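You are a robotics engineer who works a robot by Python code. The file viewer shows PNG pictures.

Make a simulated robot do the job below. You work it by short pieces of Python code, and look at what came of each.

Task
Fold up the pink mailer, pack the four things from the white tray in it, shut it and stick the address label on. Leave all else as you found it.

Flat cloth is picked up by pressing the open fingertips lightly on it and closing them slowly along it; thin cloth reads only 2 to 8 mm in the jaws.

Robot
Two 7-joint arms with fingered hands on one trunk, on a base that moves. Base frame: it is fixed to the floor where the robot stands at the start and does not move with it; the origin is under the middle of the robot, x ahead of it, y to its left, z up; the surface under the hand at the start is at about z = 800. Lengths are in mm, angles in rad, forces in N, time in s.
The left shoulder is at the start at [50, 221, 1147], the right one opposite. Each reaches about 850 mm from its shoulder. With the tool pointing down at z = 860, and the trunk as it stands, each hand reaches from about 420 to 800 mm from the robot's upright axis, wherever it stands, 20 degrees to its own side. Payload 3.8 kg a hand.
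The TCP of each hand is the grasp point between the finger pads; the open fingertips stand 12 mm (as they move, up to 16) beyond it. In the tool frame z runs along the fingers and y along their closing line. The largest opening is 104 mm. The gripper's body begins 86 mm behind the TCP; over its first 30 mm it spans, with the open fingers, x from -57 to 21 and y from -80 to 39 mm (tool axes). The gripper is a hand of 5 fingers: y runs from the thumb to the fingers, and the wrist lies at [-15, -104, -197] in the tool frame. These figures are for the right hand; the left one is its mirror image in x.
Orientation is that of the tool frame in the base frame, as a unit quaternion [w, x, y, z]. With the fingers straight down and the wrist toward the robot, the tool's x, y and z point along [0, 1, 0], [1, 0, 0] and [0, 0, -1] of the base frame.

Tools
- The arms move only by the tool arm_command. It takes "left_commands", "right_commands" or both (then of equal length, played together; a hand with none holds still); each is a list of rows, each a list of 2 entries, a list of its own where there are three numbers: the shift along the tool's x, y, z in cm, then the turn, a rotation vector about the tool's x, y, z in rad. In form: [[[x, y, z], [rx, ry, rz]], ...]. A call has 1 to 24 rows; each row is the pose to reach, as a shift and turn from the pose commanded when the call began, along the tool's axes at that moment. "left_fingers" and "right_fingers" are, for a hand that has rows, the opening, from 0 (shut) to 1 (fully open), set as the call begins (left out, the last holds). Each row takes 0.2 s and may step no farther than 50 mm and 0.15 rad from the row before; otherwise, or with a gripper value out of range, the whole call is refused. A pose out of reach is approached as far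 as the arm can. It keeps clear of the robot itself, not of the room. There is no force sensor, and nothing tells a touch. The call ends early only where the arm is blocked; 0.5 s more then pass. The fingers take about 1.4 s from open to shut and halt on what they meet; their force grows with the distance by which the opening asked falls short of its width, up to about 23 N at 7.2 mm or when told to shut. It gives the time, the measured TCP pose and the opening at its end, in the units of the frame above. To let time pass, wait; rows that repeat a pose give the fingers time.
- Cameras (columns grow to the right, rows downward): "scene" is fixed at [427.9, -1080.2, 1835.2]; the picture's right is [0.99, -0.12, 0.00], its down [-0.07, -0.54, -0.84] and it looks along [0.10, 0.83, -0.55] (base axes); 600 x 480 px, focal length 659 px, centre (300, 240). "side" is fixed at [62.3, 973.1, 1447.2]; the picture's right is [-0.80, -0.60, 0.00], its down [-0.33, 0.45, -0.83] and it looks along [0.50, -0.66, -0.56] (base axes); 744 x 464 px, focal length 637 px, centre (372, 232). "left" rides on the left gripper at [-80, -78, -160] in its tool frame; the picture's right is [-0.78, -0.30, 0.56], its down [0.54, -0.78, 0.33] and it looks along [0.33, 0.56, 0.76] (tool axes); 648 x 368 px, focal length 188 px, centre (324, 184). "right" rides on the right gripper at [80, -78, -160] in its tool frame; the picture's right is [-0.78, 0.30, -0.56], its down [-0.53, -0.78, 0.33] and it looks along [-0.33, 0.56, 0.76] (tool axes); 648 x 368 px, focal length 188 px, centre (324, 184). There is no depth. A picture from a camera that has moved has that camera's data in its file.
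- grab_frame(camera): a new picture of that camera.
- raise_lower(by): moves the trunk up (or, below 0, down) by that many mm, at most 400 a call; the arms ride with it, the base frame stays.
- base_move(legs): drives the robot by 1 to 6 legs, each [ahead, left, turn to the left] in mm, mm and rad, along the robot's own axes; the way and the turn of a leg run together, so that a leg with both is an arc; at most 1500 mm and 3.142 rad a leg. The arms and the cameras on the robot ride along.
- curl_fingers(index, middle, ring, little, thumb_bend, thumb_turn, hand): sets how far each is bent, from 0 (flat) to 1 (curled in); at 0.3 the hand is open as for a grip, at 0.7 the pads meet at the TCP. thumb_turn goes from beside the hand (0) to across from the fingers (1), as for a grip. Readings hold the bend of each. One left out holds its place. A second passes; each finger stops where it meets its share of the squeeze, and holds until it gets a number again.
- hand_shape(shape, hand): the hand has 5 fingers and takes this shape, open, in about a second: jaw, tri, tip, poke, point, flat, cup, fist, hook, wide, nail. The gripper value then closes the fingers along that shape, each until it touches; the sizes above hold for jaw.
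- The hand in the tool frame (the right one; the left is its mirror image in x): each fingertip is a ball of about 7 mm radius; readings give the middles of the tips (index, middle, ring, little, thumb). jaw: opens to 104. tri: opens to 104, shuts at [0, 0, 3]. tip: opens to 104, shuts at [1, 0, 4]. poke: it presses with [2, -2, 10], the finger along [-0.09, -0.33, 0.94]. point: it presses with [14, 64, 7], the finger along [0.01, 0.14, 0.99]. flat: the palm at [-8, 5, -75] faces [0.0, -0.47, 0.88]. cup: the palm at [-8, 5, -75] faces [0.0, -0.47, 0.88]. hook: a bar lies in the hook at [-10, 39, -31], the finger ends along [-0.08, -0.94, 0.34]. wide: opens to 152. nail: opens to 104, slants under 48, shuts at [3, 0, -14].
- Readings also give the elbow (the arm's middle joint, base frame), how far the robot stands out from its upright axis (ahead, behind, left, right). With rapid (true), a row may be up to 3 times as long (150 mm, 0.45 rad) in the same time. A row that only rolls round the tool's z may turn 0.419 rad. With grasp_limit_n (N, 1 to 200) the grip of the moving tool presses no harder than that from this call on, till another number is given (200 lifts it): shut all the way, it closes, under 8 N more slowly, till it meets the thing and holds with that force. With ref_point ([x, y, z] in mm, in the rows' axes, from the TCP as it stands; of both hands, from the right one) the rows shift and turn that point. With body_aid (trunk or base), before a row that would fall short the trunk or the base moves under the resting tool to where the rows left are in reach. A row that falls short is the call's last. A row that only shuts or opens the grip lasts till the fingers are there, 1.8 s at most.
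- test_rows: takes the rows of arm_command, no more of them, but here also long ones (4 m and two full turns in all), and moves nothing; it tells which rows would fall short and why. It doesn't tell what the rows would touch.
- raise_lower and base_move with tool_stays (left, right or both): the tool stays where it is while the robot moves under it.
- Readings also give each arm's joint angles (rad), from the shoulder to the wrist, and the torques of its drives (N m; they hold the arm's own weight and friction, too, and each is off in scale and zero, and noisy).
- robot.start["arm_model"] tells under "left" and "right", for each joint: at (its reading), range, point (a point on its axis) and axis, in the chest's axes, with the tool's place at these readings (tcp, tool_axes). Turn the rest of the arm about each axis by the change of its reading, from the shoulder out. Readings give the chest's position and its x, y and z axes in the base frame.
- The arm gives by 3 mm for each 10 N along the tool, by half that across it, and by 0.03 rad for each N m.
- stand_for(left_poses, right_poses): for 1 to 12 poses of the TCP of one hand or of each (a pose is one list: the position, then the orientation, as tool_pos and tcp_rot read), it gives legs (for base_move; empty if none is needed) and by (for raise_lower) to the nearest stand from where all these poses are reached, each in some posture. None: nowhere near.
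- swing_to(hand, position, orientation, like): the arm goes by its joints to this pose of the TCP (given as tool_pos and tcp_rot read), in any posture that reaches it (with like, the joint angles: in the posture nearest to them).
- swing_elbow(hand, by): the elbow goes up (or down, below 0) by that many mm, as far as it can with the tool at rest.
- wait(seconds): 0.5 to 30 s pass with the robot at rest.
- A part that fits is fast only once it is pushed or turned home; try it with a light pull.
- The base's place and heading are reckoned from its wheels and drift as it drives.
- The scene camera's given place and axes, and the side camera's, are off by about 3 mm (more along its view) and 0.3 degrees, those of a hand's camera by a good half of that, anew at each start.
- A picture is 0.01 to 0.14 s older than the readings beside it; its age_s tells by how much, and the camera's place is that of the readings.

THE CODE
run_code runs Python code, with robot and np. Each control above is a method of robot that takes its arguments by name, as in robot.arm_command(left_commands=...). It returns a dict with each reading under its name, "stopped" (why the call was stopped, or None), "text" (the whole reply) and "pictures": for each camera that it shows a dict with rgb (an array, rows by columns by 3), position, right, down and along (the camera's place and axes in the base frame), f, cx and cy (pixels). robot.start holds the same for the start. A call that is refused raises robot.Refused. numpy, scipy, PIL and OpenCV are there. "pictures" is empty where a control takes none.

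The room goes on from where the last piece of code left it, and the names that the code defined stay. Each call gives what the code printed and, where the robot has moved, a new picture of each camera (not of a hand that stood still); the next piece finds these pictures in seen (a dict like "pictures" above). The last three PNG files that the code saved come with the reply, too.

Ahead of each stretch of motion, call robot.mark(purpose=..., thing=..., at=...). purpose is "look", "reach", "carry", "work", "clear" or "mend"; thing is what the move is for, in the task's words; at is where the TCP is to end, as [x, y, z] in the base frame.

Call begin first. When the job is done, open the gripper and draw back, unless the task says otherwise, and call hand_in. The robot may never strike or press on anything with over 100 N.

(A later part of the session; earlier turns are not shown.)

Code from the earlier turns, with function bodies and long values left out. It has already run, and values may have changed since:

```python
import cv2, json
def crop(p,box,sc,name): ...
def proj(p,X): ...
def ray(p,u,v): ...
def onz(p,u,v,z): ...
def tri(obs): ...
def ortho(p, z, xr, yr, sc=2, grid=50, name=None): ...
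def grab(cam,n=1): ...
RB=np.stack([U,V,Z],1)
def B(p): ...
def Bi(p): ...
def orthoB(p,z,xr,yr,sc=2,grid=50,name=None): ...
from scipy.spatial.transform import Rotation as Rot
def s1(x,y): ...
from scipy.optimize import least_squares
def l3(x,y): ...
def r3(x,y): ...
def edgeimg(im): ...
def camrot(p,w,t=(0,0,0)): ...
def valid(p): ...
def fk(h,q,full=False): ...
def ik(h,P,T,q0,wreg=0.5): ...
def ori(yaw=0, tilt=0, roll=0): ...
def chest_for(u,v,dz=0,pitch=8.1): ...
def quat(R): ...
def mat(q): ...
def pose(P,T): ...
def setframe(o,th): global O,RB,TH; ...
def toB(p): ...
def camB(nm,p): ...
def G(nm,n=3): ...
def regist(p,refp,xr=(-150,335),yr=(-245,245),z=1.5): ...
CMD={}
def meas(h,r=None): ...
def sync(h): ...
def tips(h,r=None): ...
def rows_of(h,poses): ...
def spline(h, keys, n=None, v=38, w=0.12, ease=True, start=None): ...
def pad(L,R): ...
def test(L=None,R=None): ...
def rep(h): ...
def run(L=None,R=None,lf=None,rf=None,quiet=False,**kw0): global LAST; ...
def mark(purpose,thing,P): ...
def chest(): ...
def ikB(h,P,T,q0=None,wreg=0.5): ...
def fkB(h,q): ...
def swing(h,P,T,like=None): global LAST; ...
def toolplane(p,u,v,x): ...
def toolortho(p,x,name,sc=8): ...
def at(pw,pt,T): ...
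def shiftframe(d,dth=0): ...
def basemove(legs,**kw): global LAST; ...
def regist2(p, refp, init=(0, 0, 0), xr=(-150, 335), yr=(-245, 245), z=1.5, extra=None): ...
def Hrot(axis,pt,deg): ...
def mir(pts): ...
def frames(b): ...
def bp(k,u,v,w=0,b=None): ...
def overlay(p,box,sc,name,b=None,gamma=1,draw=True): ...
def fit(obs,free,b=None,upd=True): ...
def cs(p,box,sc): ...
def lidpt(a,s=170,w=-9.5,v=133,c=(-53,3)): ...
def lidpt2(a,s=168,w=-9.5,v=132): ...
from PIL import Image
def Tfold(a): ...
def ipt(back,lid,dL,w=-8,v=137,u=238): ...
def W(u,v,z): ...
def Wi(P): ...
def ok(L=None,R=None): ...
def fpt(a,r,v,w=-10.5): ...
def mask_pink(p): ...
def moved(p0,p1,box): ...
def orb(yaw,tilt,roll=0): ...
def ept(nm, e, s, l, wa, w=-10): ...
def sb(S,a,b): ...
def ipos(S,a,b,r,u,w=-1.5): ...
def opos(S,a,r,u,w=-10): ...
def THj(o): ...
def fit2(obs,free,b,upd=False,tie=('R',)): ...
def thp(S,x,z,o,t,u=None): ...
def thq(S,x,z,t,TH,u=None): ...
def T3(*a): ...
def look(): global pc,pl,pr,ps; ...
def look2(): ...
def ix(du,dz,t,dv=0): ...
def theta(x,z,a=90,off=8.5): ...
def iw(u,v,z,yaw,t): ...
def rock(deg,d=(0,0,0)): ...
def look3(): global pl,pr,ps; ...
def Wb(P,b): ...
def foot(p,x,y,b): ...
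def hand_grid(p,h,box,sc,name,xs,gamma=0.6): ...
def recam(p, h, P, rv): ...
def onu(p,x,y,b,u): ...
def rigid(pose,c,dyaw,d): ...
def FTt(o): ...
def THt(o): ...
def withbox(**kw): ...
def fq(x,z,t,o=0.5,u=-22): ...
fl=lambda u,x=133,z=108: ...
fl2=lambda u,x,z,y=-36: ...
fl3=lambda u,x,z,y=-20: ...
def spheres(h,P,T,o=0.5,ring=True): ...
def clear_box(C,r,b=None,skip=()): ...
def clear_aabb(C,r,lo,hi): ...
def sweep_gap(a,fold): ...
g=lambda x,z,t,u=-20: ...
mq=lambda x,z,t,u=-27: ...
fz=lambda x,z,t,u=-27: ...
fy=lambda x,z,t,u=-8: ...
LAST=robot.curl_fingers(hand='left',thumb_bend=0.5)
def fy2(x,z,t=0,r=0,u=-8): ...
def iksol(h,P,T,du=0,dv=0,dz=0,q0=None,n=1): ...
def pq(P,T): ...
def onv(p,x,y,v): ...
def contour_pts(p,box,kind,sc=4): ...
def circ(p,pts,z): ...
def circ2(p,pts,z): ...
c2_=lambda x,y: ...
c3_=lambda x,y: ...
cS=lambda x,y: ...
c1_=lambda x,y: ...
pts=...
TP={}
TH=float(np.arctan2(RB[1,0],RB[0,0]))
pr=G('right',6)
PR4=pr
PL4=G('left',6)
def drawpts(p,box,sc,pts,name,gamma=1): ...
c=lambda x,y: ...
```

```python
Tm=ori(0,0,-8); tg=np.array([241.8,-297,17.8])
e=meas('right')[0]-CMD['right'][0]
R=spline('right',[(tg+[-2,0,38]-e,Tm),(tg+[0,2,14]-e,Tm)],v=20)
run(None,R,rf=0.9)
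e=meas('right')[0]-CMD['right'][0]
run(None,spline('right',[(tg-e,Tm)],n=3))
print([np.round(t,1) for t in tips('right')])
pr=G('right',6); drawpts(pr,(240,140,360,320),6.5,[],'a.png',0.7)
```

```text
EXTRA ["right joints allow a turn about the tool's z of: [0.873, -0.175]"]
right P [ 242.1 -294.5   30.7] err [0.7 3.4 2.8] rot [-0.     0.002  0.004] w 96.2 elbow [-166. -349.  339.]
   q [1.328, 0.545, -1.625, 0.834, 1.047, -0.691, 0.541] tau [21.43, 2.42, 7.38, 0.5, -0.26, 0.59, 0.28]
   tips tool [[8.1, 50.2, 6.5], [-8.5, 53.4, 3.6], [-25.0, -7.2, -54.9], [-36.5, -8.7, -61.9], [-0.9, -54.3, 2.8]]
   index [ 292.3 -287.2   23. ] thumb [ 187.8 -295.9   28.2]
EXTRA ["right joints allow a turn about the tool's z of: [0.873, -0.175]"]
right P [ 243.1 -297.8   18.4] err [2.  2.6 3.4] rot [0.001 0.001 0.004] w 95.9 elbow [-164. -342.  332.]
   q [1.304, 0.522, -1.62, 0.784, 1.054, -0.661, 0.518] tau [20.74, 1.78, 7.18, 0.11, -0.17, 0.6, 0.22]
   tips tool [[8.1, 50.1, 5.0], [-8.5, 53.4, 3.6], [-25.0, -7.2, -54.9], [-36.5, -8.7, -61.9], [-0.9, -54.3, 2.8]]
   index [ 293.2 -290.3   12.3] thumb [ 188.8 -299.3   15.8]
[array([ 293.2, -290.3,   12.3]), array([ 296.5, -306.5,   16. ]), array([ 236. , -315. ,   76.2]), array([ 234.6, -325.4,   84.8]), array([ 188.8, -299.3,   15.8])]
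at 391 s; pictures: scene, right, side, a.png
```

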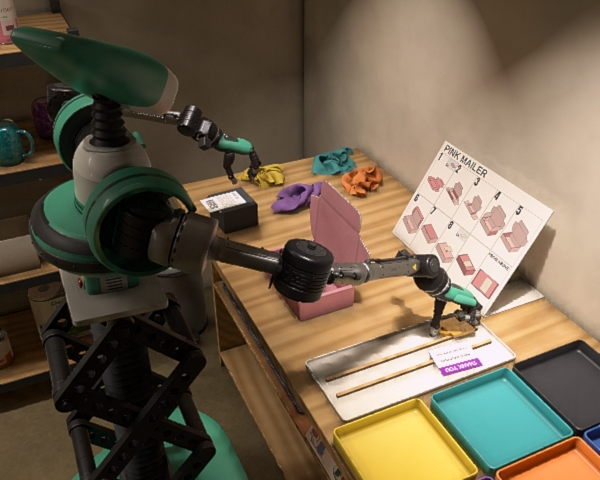

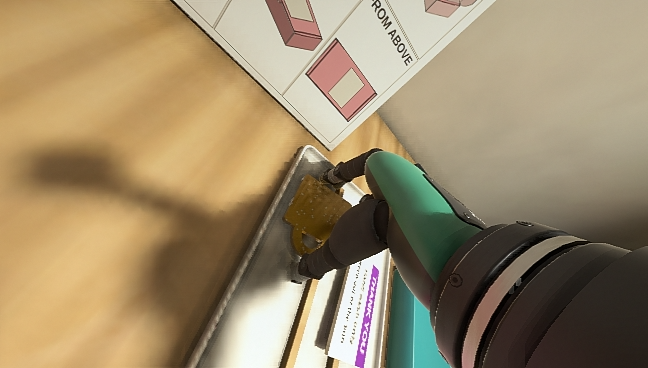

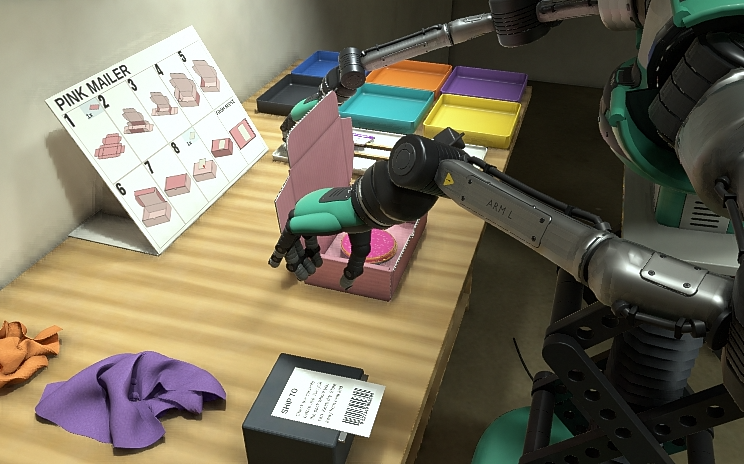

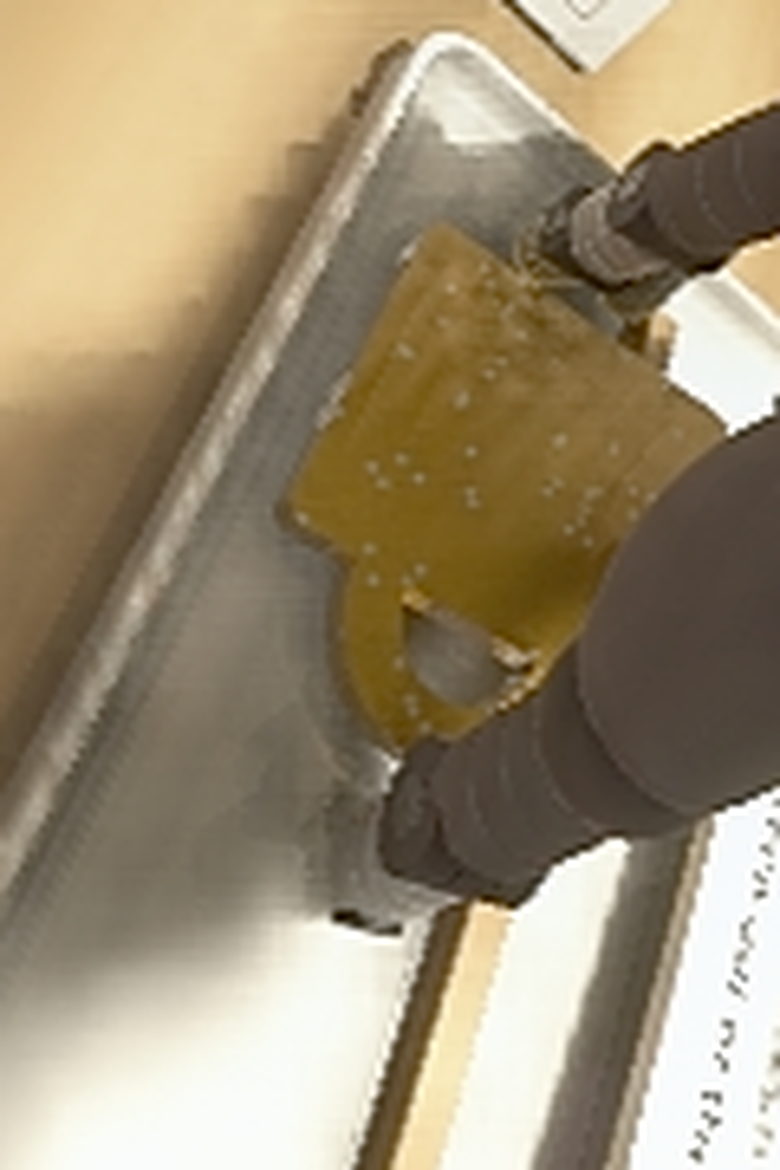

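```python
run(None,[CMD['right']]*4,rf=0.62)
print([np.round(t,1) for t in tips('right')])
if 72<LAST['right_gripper_width']<84:
    P0,_=CMD['right']
    mark('carry','mug-shaped coaster',(6,0,28))
    run(None,spline('right',[(P0+[0,0,15],Tm),(P0+[-12,0,45],ori(-3,0,-6))],v=16))
pr=G('right',6); drawpts(pr,(240,140,360,320),6.5,[],'a.png',0.7)
```

```text
EXTRA ["right joints allow a turn about the tool's z of: [0.873, -0.175]"]
right P [ 243.1 -298.    18.5] err [2.1 2.4 3.5] rot [-0.     0.002  0.001] w 71.9 elbow [-164. -342.  332.]
   q [1.304, 0.522, -1.62, 0.784, 1.054, -0.661, 0.518] tau [21.07, 1.96, 7.08, 0.23, -0.15, 0.59, 0.17]
   tips tool [[7.9, 44.0, 4.7], [-8.8, 43.0, 3.5], [-25.2, -5.9, -64.4], [-35.7, -6.8, -69.9], [0.0, -42.7, 3.4]]
   index [ 287.1 -290.8   12.7] thumb [ 200.4 -298.6   15.2]
[array([ 287.1, -290.8,   12.7]), array([ 286.1, -307.2,   16.2]), array([ 237.4, -314. ,   85.8]), array([ 236.5, -323.6,   92.7]), array([ 200.4, -298.6,   15.2])]
at 393 s; pictures: scene, right, side, a.png
```

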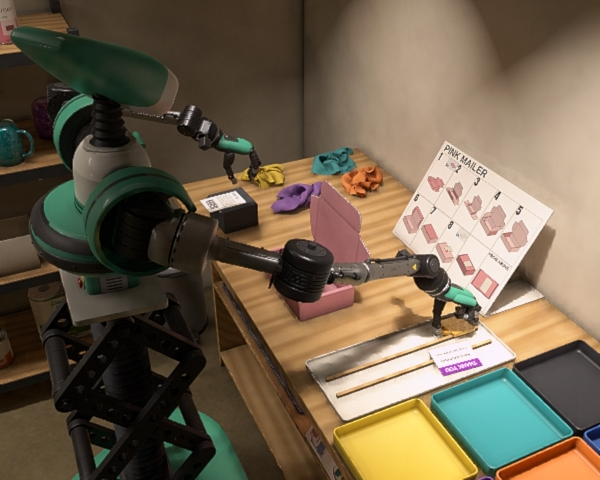

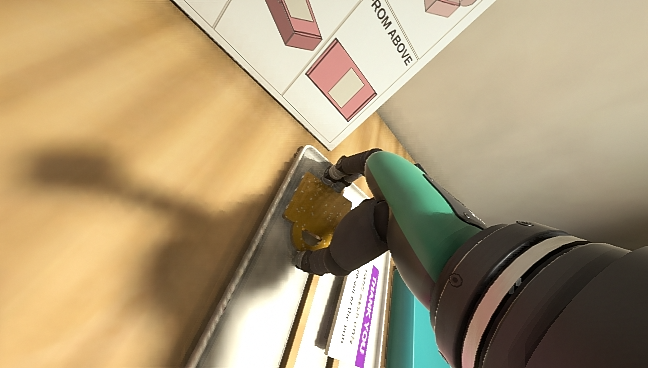

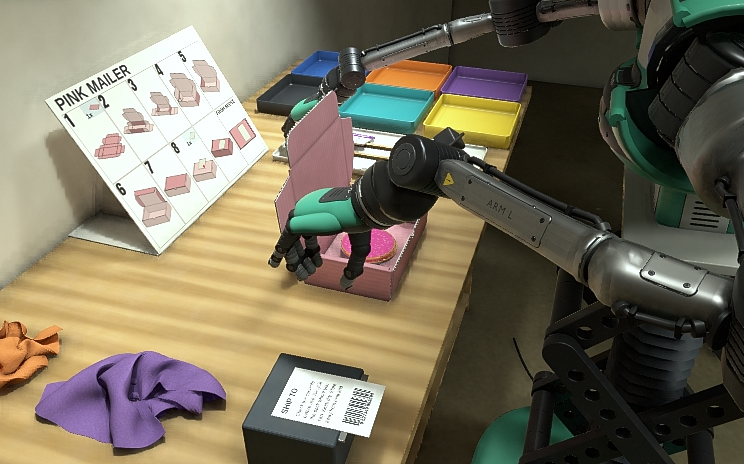

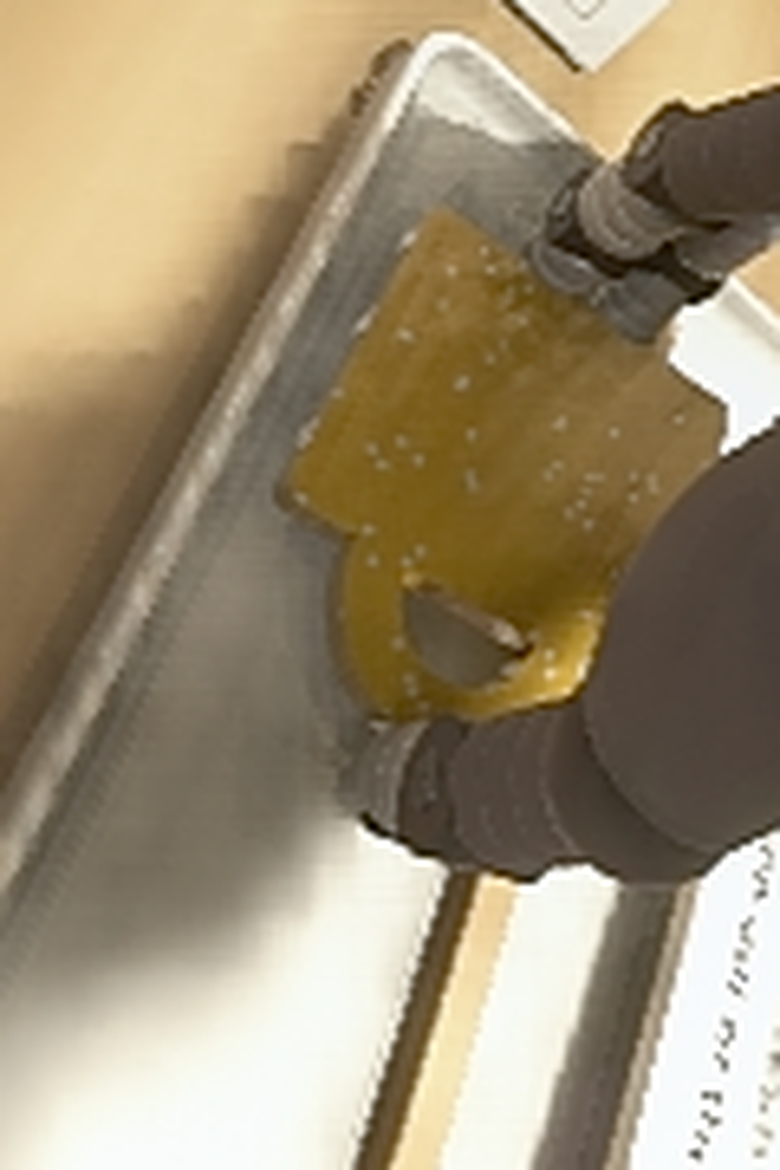

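```python
P0,_=CMD['right']
mark('carry','mug-shaped coaster',(6,0,28))
run(None,spline('right',[(P0+[0,0,12],Tm),(P0+[-6,0,30],ori(-2,0,-6))],v=10))
pr=G('right',6); drawpts(pr,(240,140,360,320),6.5,[],'a.png',0.7)
```

```text
EXTRA ["right joints allow a turn about the tool's z of: [1.047, -0.524]"]
right P [ 237.1 -297.3   49.4] err [2.  3.1 4.4] rot [-0.005  0.     0.004] w 71.5 elbow [-172. -363.  347.]
   q [1.344, 0.607, -1.599, 0.932, 1.026, -0.733, 0.597] tau [20.98, 1.59, 8.45, 0.28, -0.14, 0.58, 0.15]
   tips tool [[9.6, 44.0, 5.6], [-8.8, 43.0, 3.5], [-25.4, -3.5, -65.4], [-36.7, -4.7, -71.4], [1.1, -43.0, 2.7]]
   index [ 281.3 -289.8   42.8] thumb [ 194.1 -295.2   46.6]
at 395 s; pictures: scene, right, side, a.png
```

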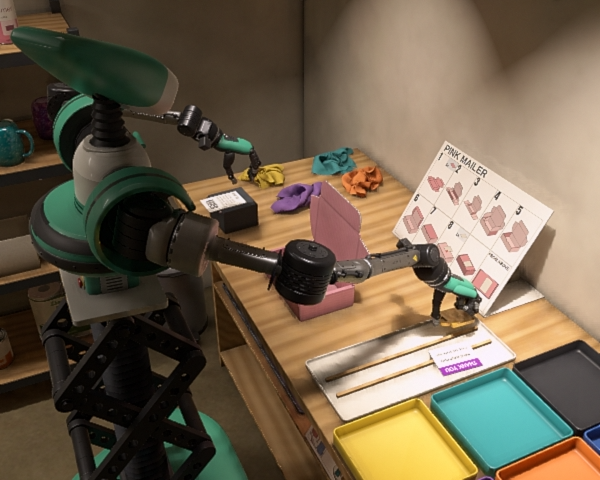

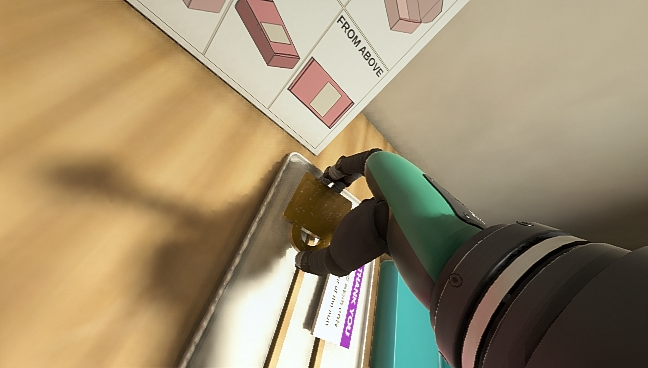

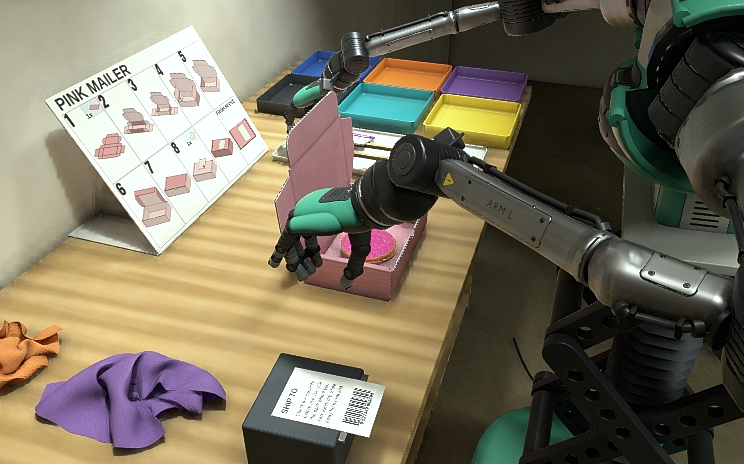

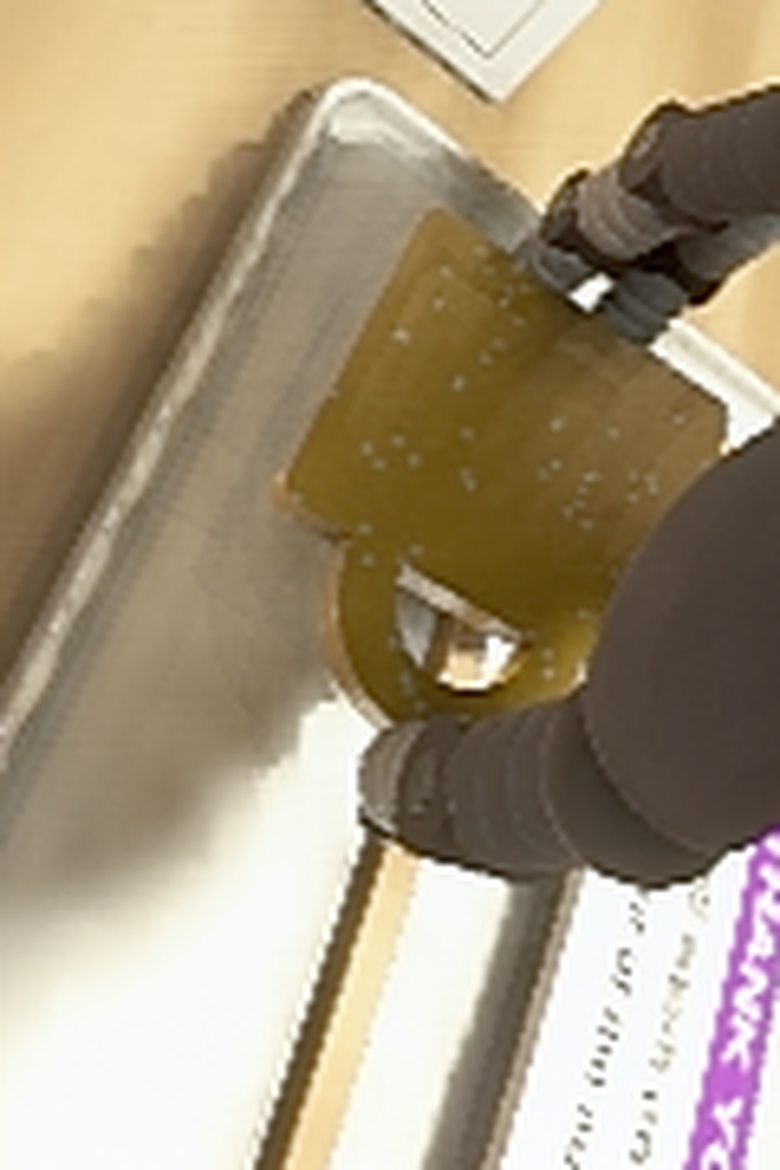

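```python
Tp=ori(-35,0)
R=spline('right',[(np.array([170,-298,85.]),ori(-6,0,-3)),(np.array([40,-285,100.]),ori(-15,0)),(np.array([-2,-190,102.]),ori(-25,0)),(np.array([0,-30,100.]),Tp),(np.array([3,0,62.]),Tp)],v=36)
print([round(clear_box(*spheres('right',*r,0.75))[0]) for r in R])
if ok(None,R): run(None,R)
pr=G('right',4);pl=G('left',4);overlay(pr,(150,60,450,368),3.3,'a.png',draw=False,gamma=0.8);overlay(pl,(400,0,648,220),4.5,'b.png',draw=False)
a2=contour_pts(PL4,(475,80,590,150),'pink')
for z in (17,19,21,23): print(z,circ(PL4,a2,z))
```

```text
[55, 52, 55, 65, 85, 106, 109, 85, 59, 36, 27, 24, 24, 23, 20, 18]
EXTRA ["right joints allow a turn about the tool's z of: [1.222, -1.745]"]
right P [ 3.3  2.8 64. ] err [0.3 2.8 2. ] rot [-0.004  0.005 -0.001] w 71.2 elbow [-152. -268.  308.]
   q [1.248, 0.262, -1.637, 1.695, 0.609, -1.777, 2.053] tau [16.83, -0.7, 9.92, 2.15, -0.6, -0.1, 0.15]
   tips tool [[7.9, 43.8, 4.8], [-8.8, 43.0, 3.5], [-25.4, -3.5, -65.4], [-36.7, -4.7, -71.4], [0.7, -42.6, 3.3]]
   index [ 43.7 -15.9  59.1] thumb [-31.2  27.8  60.8]
17 (array([ 8.4, -4.4, 44. ]), np.float64(0.31))
19 (array([ 7.3, -2.9, 43.7]), np.float64(0.31))
21 (array([ 6.3, -1.4, 43.4]), np.float64(0.31))
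23 (array([ 5.2,  0.1, 43.1]), np.float64(0.3))
at 399 s; pictures: scene, right, side, a.png, b.png
```

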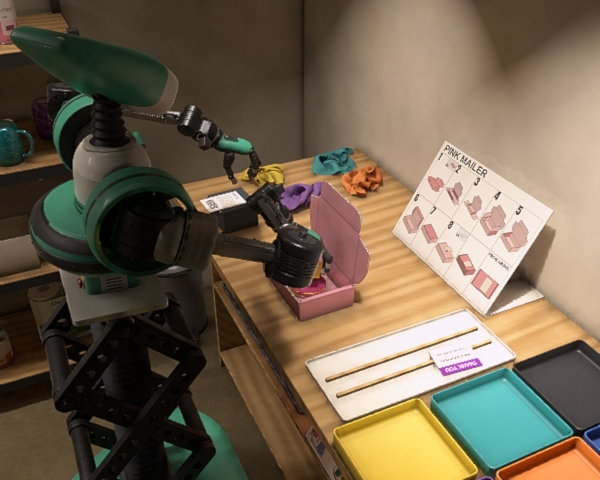

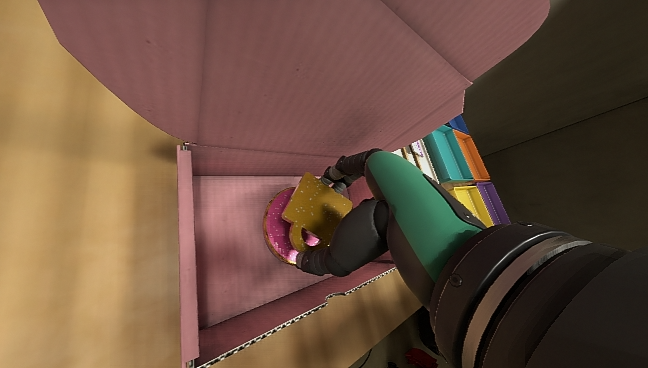

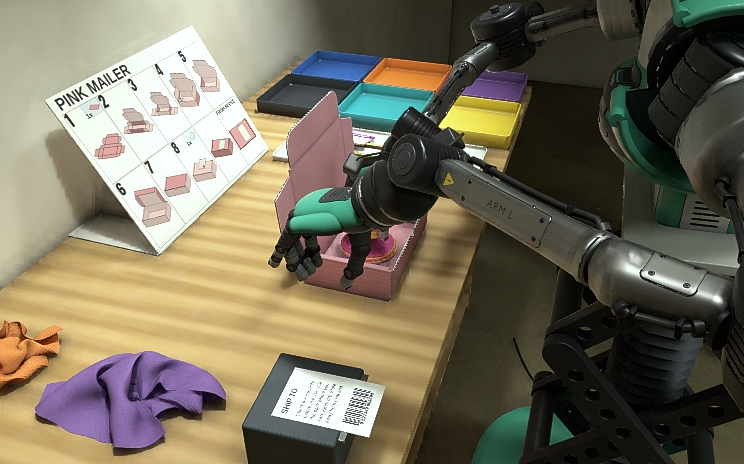

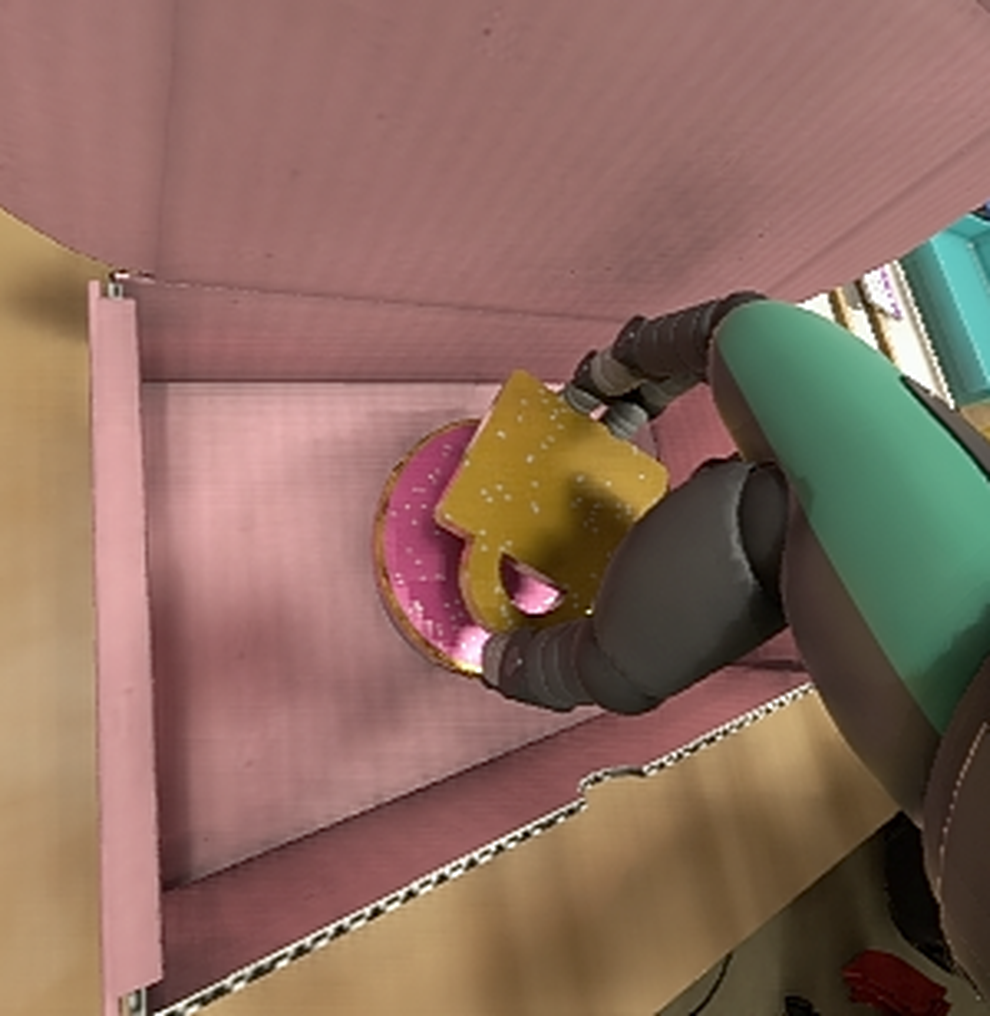

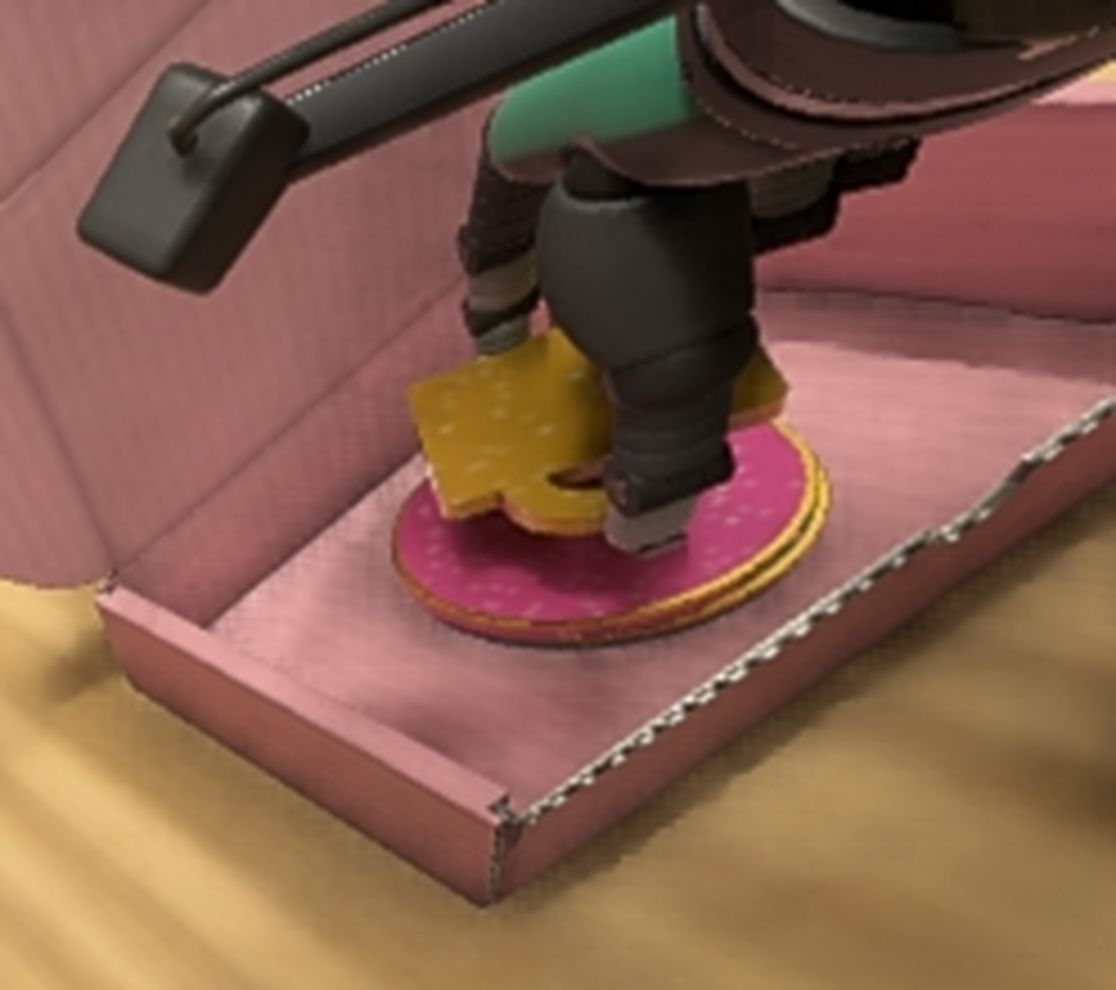

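```python
run(None,spline('right',[(np.array([3,-1,29.5]),Tp)],v=12))
print([np.round(t,1) for t in tips('right')])
P0,T0=CMD['right']; Tk=ori(-4,0,11)
mark('reach','thank-you card',(187,-389,18))
R1=[CMD['right']]*2+spline('right',[(P0+[0,0,35],T0),(np.array([0,-25,100.]),T0),(np.array([-3,-185,102.]),ori(-25,0))],v=36)[:-2]
R=[CMD['right']]*2+spline('right',[(P0+[0,0,35],T0),(np.array([0,-25,100.]),T0),(np.array([-3,-185,102.]),ori(-25,0)),(np.array([50,-305,98.]),ori(-13,0,4)),(np.array([160,-385,75.]),ori(-5,0,10)),(np.array([186,-394,45.]),Tk)],v=38)
print([round(clear_box(*spheres('right',*r,1.0),skip=('base',))[0]) for r in R])
if ok(None,R): run(None,R,rf=1.0)
pr=G('right',6);PR5=pr;pl=G('left',4)
drawpts(pr,(240,130,400,330),6,[TP[k] for k in TP if 'card' in k],'a.png',0.9);overlay(pl,(400,0,648,220),4.5,'b.png',draw=False)
```

```text
EXTRA ["right joints allow a turn about the tool's z of: [1.396, -1.571]"]
right P [ 4.4  2.  32.1] err [1.4 3.  2.6] rot [-0.004  0.005 -0.001] w 71.2 elbow [-152. -266.  297.]
   q [1.215, 0.248, -1.684, 1.635, 0.576, -1.712, 2.072] tau [16.94, -1.03, 9.49, 2.77, -0.47, -0.27, 0.23]
   tips tool [[7.9, 43.8, 4.8], [-8.8, 43.0, 3.5], [-25.4, -3.5, -65.4], [-36.7, -4.7, -71.4], [0.7, -42.6, 3.3]]
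   index [ 44.8 -16.7  27.2] thumb [-30.1  27.   28.9]
[array([ 44.8, -16.7,  27.2]), array([ 34.6, -29.9,  28.6]), array([-12.7, -16.5,  97.7]), array([-20.1, -25. , 103.7]), array([-30.1,  27. ,  28.9])]
[8, 8, 9, 13, 16, 16, 18, 26, 50, 76, 100, 120, 124, 132, 144, 159, 164, 166]
EXTRA ["right joints allow a turn about the tool's z of: [0.0, 0.0]"]
right P [ 187.1 -390.9   48.6] err [1.1 3.1 3.6] rot [-0.001 -0.004  0.004] w 98.4 elbow [-231. -441.  351.]
   q [1.285, 0.932, -1.559, 1.03, 1.62, -0.557, 0.173] tau [17.67, 4.31, 8.64, 0.52, 0.1, 0.82, 0.21]
   tips tool [[8.7, 58.2, 2.8], [-9.9, 59.1, 4.2], [-25.7, -6.6, -56.3], [-35.9, -7.8, -61.8], [0.0, -60.3, 0.4]]
   index [ 245.8 -385.7   47.7] thumb [ 127.  -386.9   48. ]
at 405 s; pictures: scene, right, side, a.png, b.png
```

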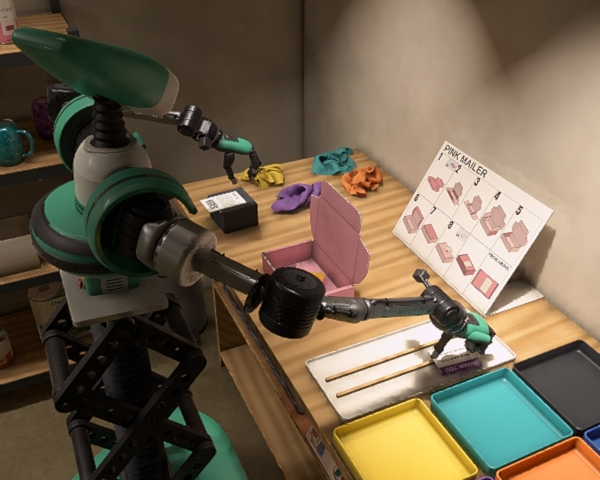

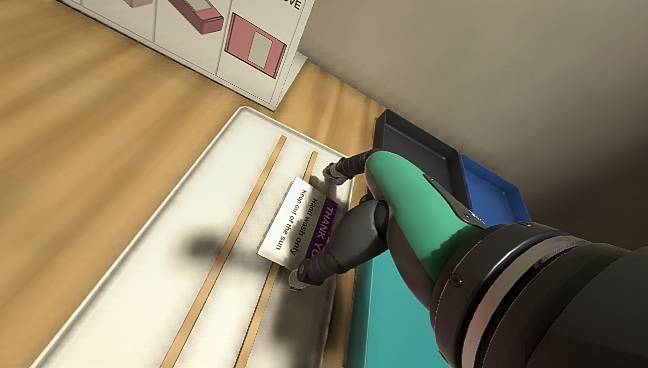

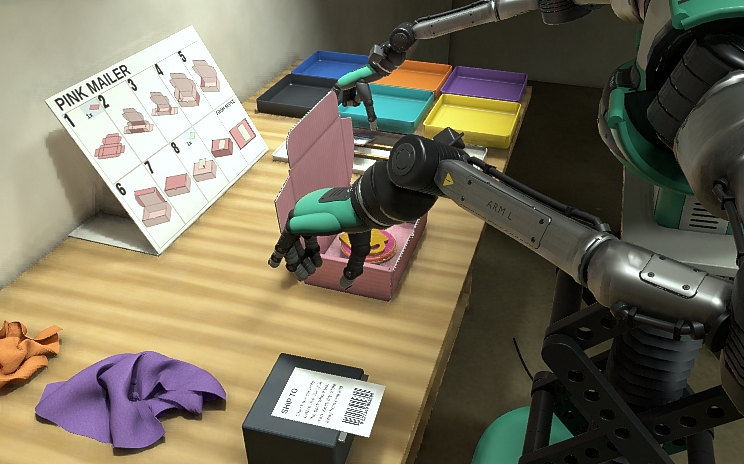

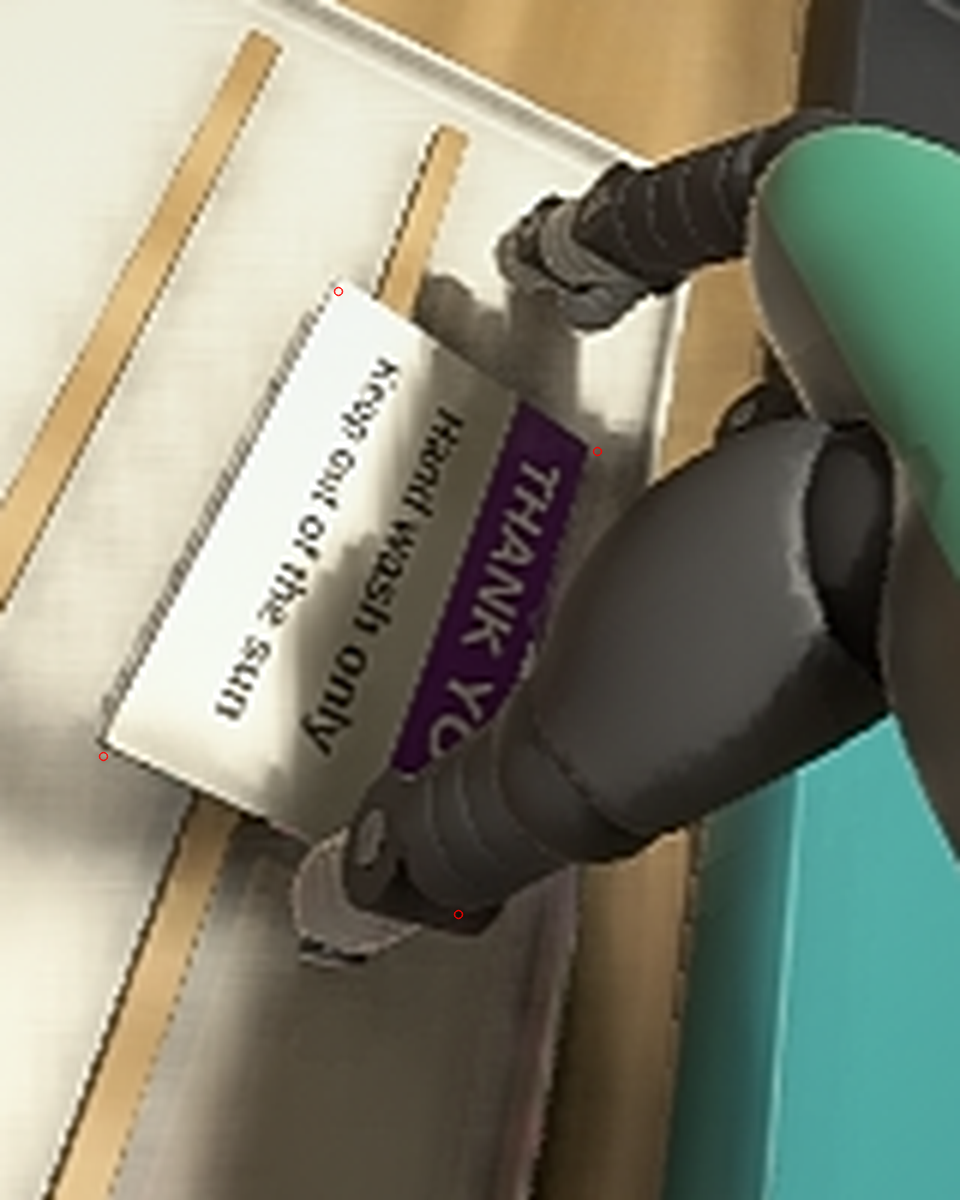

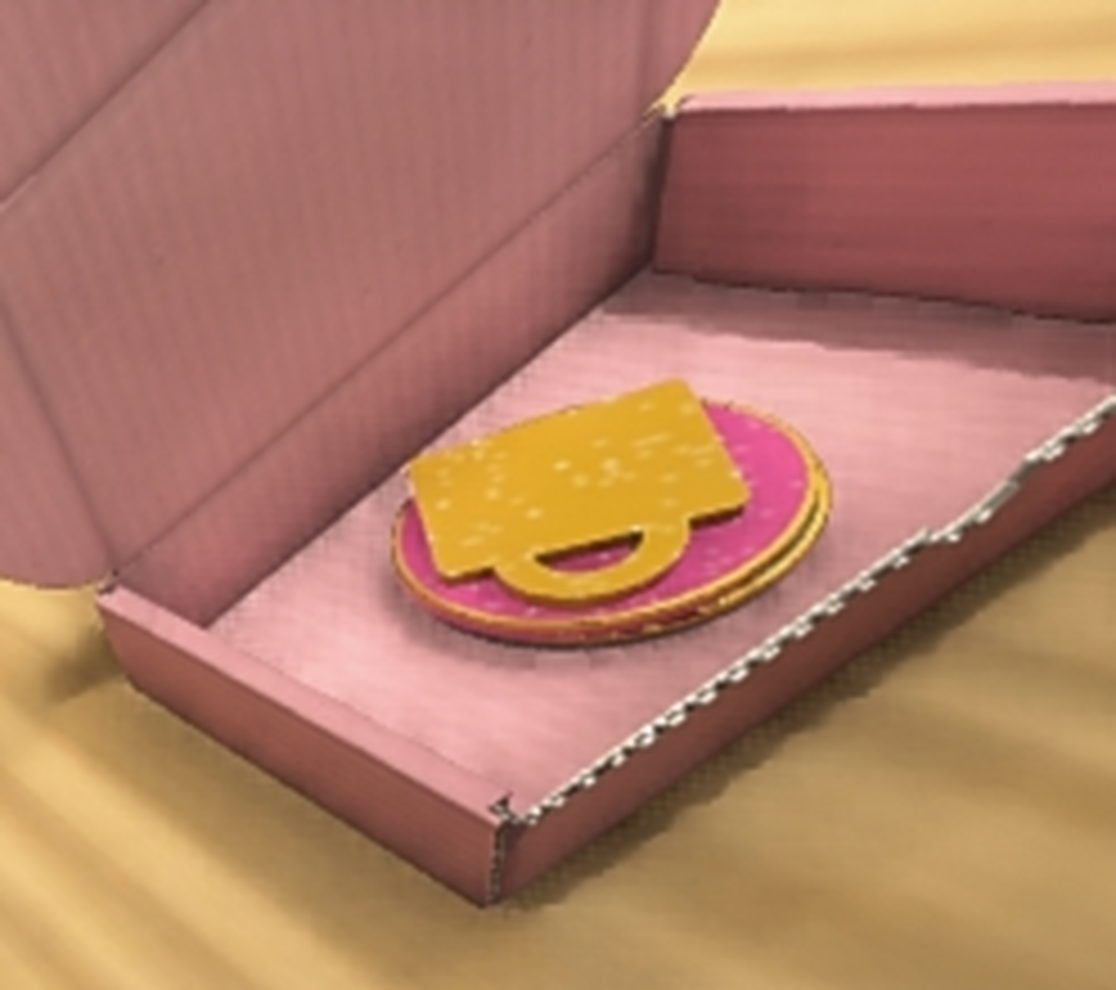

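```python
c4_=lambda x,y:(PR4,240+x/6.5,160+y/6.5); c5_=lambda x,y:(PR5,240+x/6,130+y/6)
new={'FL':[c4_(520,487),c5_(338,280)],'FR':[c5_(590,443)],'NL':[c4_(352,1000),c5_(101,743)],'NR':[c4_(563,1094)]}
sg={'FL':(1,1),'FR':(1,-1),'NL':(-1,1),'NR':(-1,-1)}
def cardc(x,k): return x[:3]+Rot.from_euler('ZYX',x[3:6],degrees=True).as_matrix()@np.array([sg[k][0]*x[6]/2,sg[k][1]*x[7]/2,0])
def fcard(x):
    r=[]
    for k in sg:
        X=cardc(x,k)
        for p,a_,b2 in new[k]: r+=list(proj(p,X)-[a_,b2])
        for p,a_,b2 in pts['card '+k]: r+=list(0.7*(proj(p,X-[x[8],x[9],0])-[a_,b2]))
    return np.array(r)
r=least_squares(fcard,[187,-387,16,-4,0,11,98,70,0,0]);print(np.round(r.x,1),np.round(np.abs(r.fun).max(),1));CARD=r.x
for k,(x,y) in dict(r2far_l=(440,125),r2far_r=(468,135),r2a=(378,295),r2b=(415,313),r2c=(195,797),r2d=(240,820)).items(): print(k,np.round(onz(PR5,*c5_(x,y)[1:],13.5),1))
print(tri([c4_(603,292),c5_(454,128)]))
```

```text
[ 188.7 -385.5   15.5   -4.1    0.4    9.3   98.9   68.7    1.3    2.1] 1.5
r2far_l [ 298.3 -364.9   13.5]
r2far_r [ 299.5 -372.3   13.5]
r2a [ 245.9 -365.4   13.5]
r2b [ 245.7 -374.5   13.5]
r2c [ 139.7 -366.4   13.5]
r2d [ 138.5 -374.9   13.5]
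(array([ 300.56551534, -368.45258231,   11.00586066]), [array([ 0.4, -0.3]), array([-0.4,  0.5])])
at 405 s; pictures: none, as the robot has not moved
```

```python
Tk=ori(-4.1,1.1,8); tg=np.array([189.4,-386.9,17.0])
e=meas('right')[0]-CMD['right'][0]
run(None,spline('right',[(tg+[0,-1.5,13]-e,Tk)],n=3),quiet=True)
e=meas('right')[0]-CMD['right'][0]; print(e)
run(None,spline('right',[(tg-e,Tk)],n=3))
print([np.round(t,1) for t in tips('right')])
pr=G('right',6); drawpts(pr,(240,130,400,330),6,[cardc(CARD,k) for k in sg],'a.png',0.7)
```

```text
EXTRA ["right joints allow a turn about the tool's z of: [0.0, 0.0]"]
[1.29857178 3.94063513 3.8       ]
EXTRA ["right joints allow a turn about the tool's z of: [0.0, 0.0]"]
right P [ 189.4 -388.2   16.5] err [1.3 2.6 3.3] rot [-0.002 -0.     0.001] w 98.4 elbow [-224. -427.  341.]
   q [1.246, 0.88, -1.592, 0.986, 1.517, -0.482, 0.251] tau [17.03, 4.13, 7.94, 0.49, 0.01, 0.71, 0.25]
   tips tool [[8.7, 58.2, 2.8], [-9.9, 59.1, 4.2], [-25.7, -6.6, -56.3], [-35.9, -7.8, -61.8], [0.0, -60.3, 0.4]]
   index [ 248.1 -383.5   16. ] thumb [ 129.3 -383.7   14.9]
[array([ 248.1, -383.5,   16. ]), array([ 247.7, -401.7,   12.1]), array([ 179.3, -420.7,   68.6]), array([ 177.3, -431.4,   72.6]), array([ 129.3, -383.7,   14.9])]
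at 407 s; pictures: scene, right, side, a.png
```

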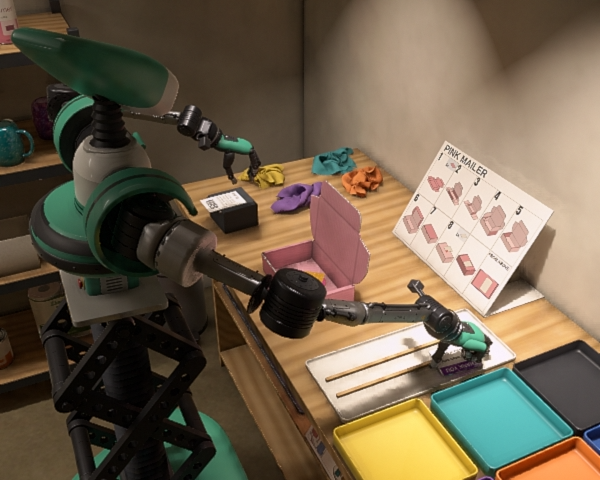

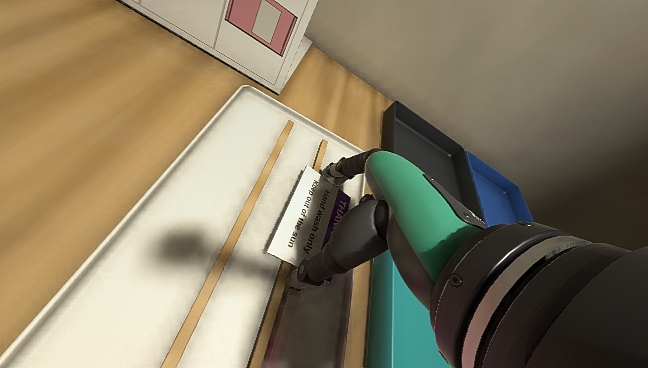

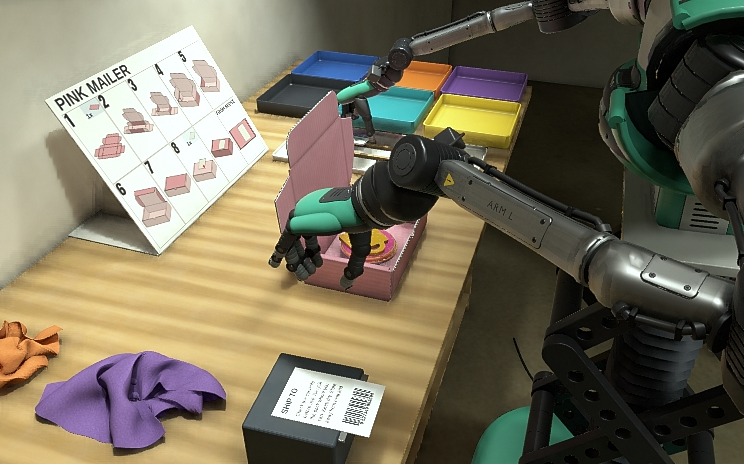

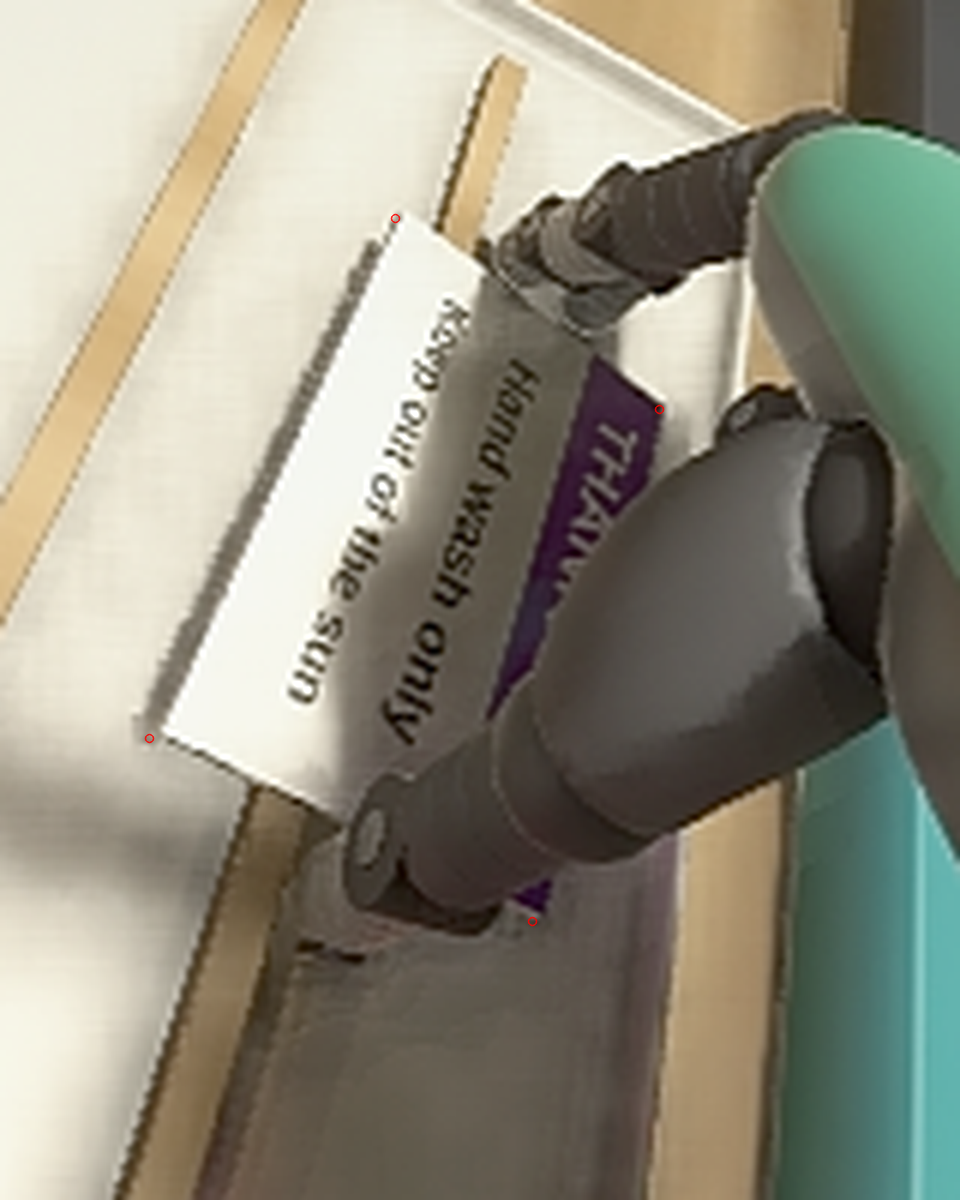

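```python
P0,_=CMD['right']
run(None,[(P0+[0.5,0,-0.8],Tk)]*4,rf=0.75,grasp_limit_n=10)
print([np.round(t,1) for t in tips('right')])
pr=G('right',6); drawpts(pr,(240,130,400,330),6,[cardc(CARD,k) for k in sg],'a.png',0.7)
if 87<LAST['right_gripper_width']<101:
    mark('carry','thank-you card',(8,0,34))
    run(None,spline('right',[(P0+[0,0,10],Tk),(P0+[-5,3,28],ori(-5,1,6))],v=9))
    pr=G('right',6); drawpts(pr,(240,130,400,330),6,[],'b.png',0.7)
```

```text
EXTRA ["right joints allow a turn about the tool's z of: [0.0, 0.0]"]
right P [ 191.2 -388.6   17.9] err [2.6 2.3 5.5] rot [-0.    -0.003 -0.002] w 96.4 elbow [-224. -428.  341.]
   q [1.244, 0.878, -1.588, 0.983, 1.52, -0.48, 0.246] tau [15.48, 3.86, 6.53, 0.64, 0.11, 0.18, 0.08]
   tips tool [[9.0, 56.5, 4.2], [-9.5, 55.7, 3.2], [-24.8, -6.5, -63.7], [-35.9, -6.9, -68.6], [-0.1, -54.7, 3.1]]
   index [ 248.3 -383.4   16.3] thumb [ 136.8 -384.1   13.6]
[array([ 248.3, -383.4,   16.3]), array([ 246.2, -401.8,   14.6]), array([ 180.9, -421.3,   77.4]), array([ 179.5, -432.9,   80.7]), array([ 136.8, -384.1,   13.6])]
EXTRA ["right joints allow a turn about the tool's z of: [1.571, 0.0]"]
right P [ 184.5 -385.4   44.2] err [1.4 2.5 3. ] rot [0.001 0.004 0.002] w 96.1 elbow [-231. -438.  361.]
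   q [1.333, 0.935, -1.662, 1.112, 1.379, -0.534, 0.435] tau [17.33, 2.77, 9.91, -0.19, 0.05, 0.71, 0.13]
   tips tool [[8.3, 47.6, 6.3], [-9.7, 55.8, 3.8], [-24.8, -4.7, -65.6], [-36.6, -6.1, -69.9], [0.2, -47.0, 4.8]]
   index [ 232.8 -380.6   39.4] thumb [ 137.8 -380.6   38.8]
at 410 s; pictures: scene, right, side, a.png, b.png
```

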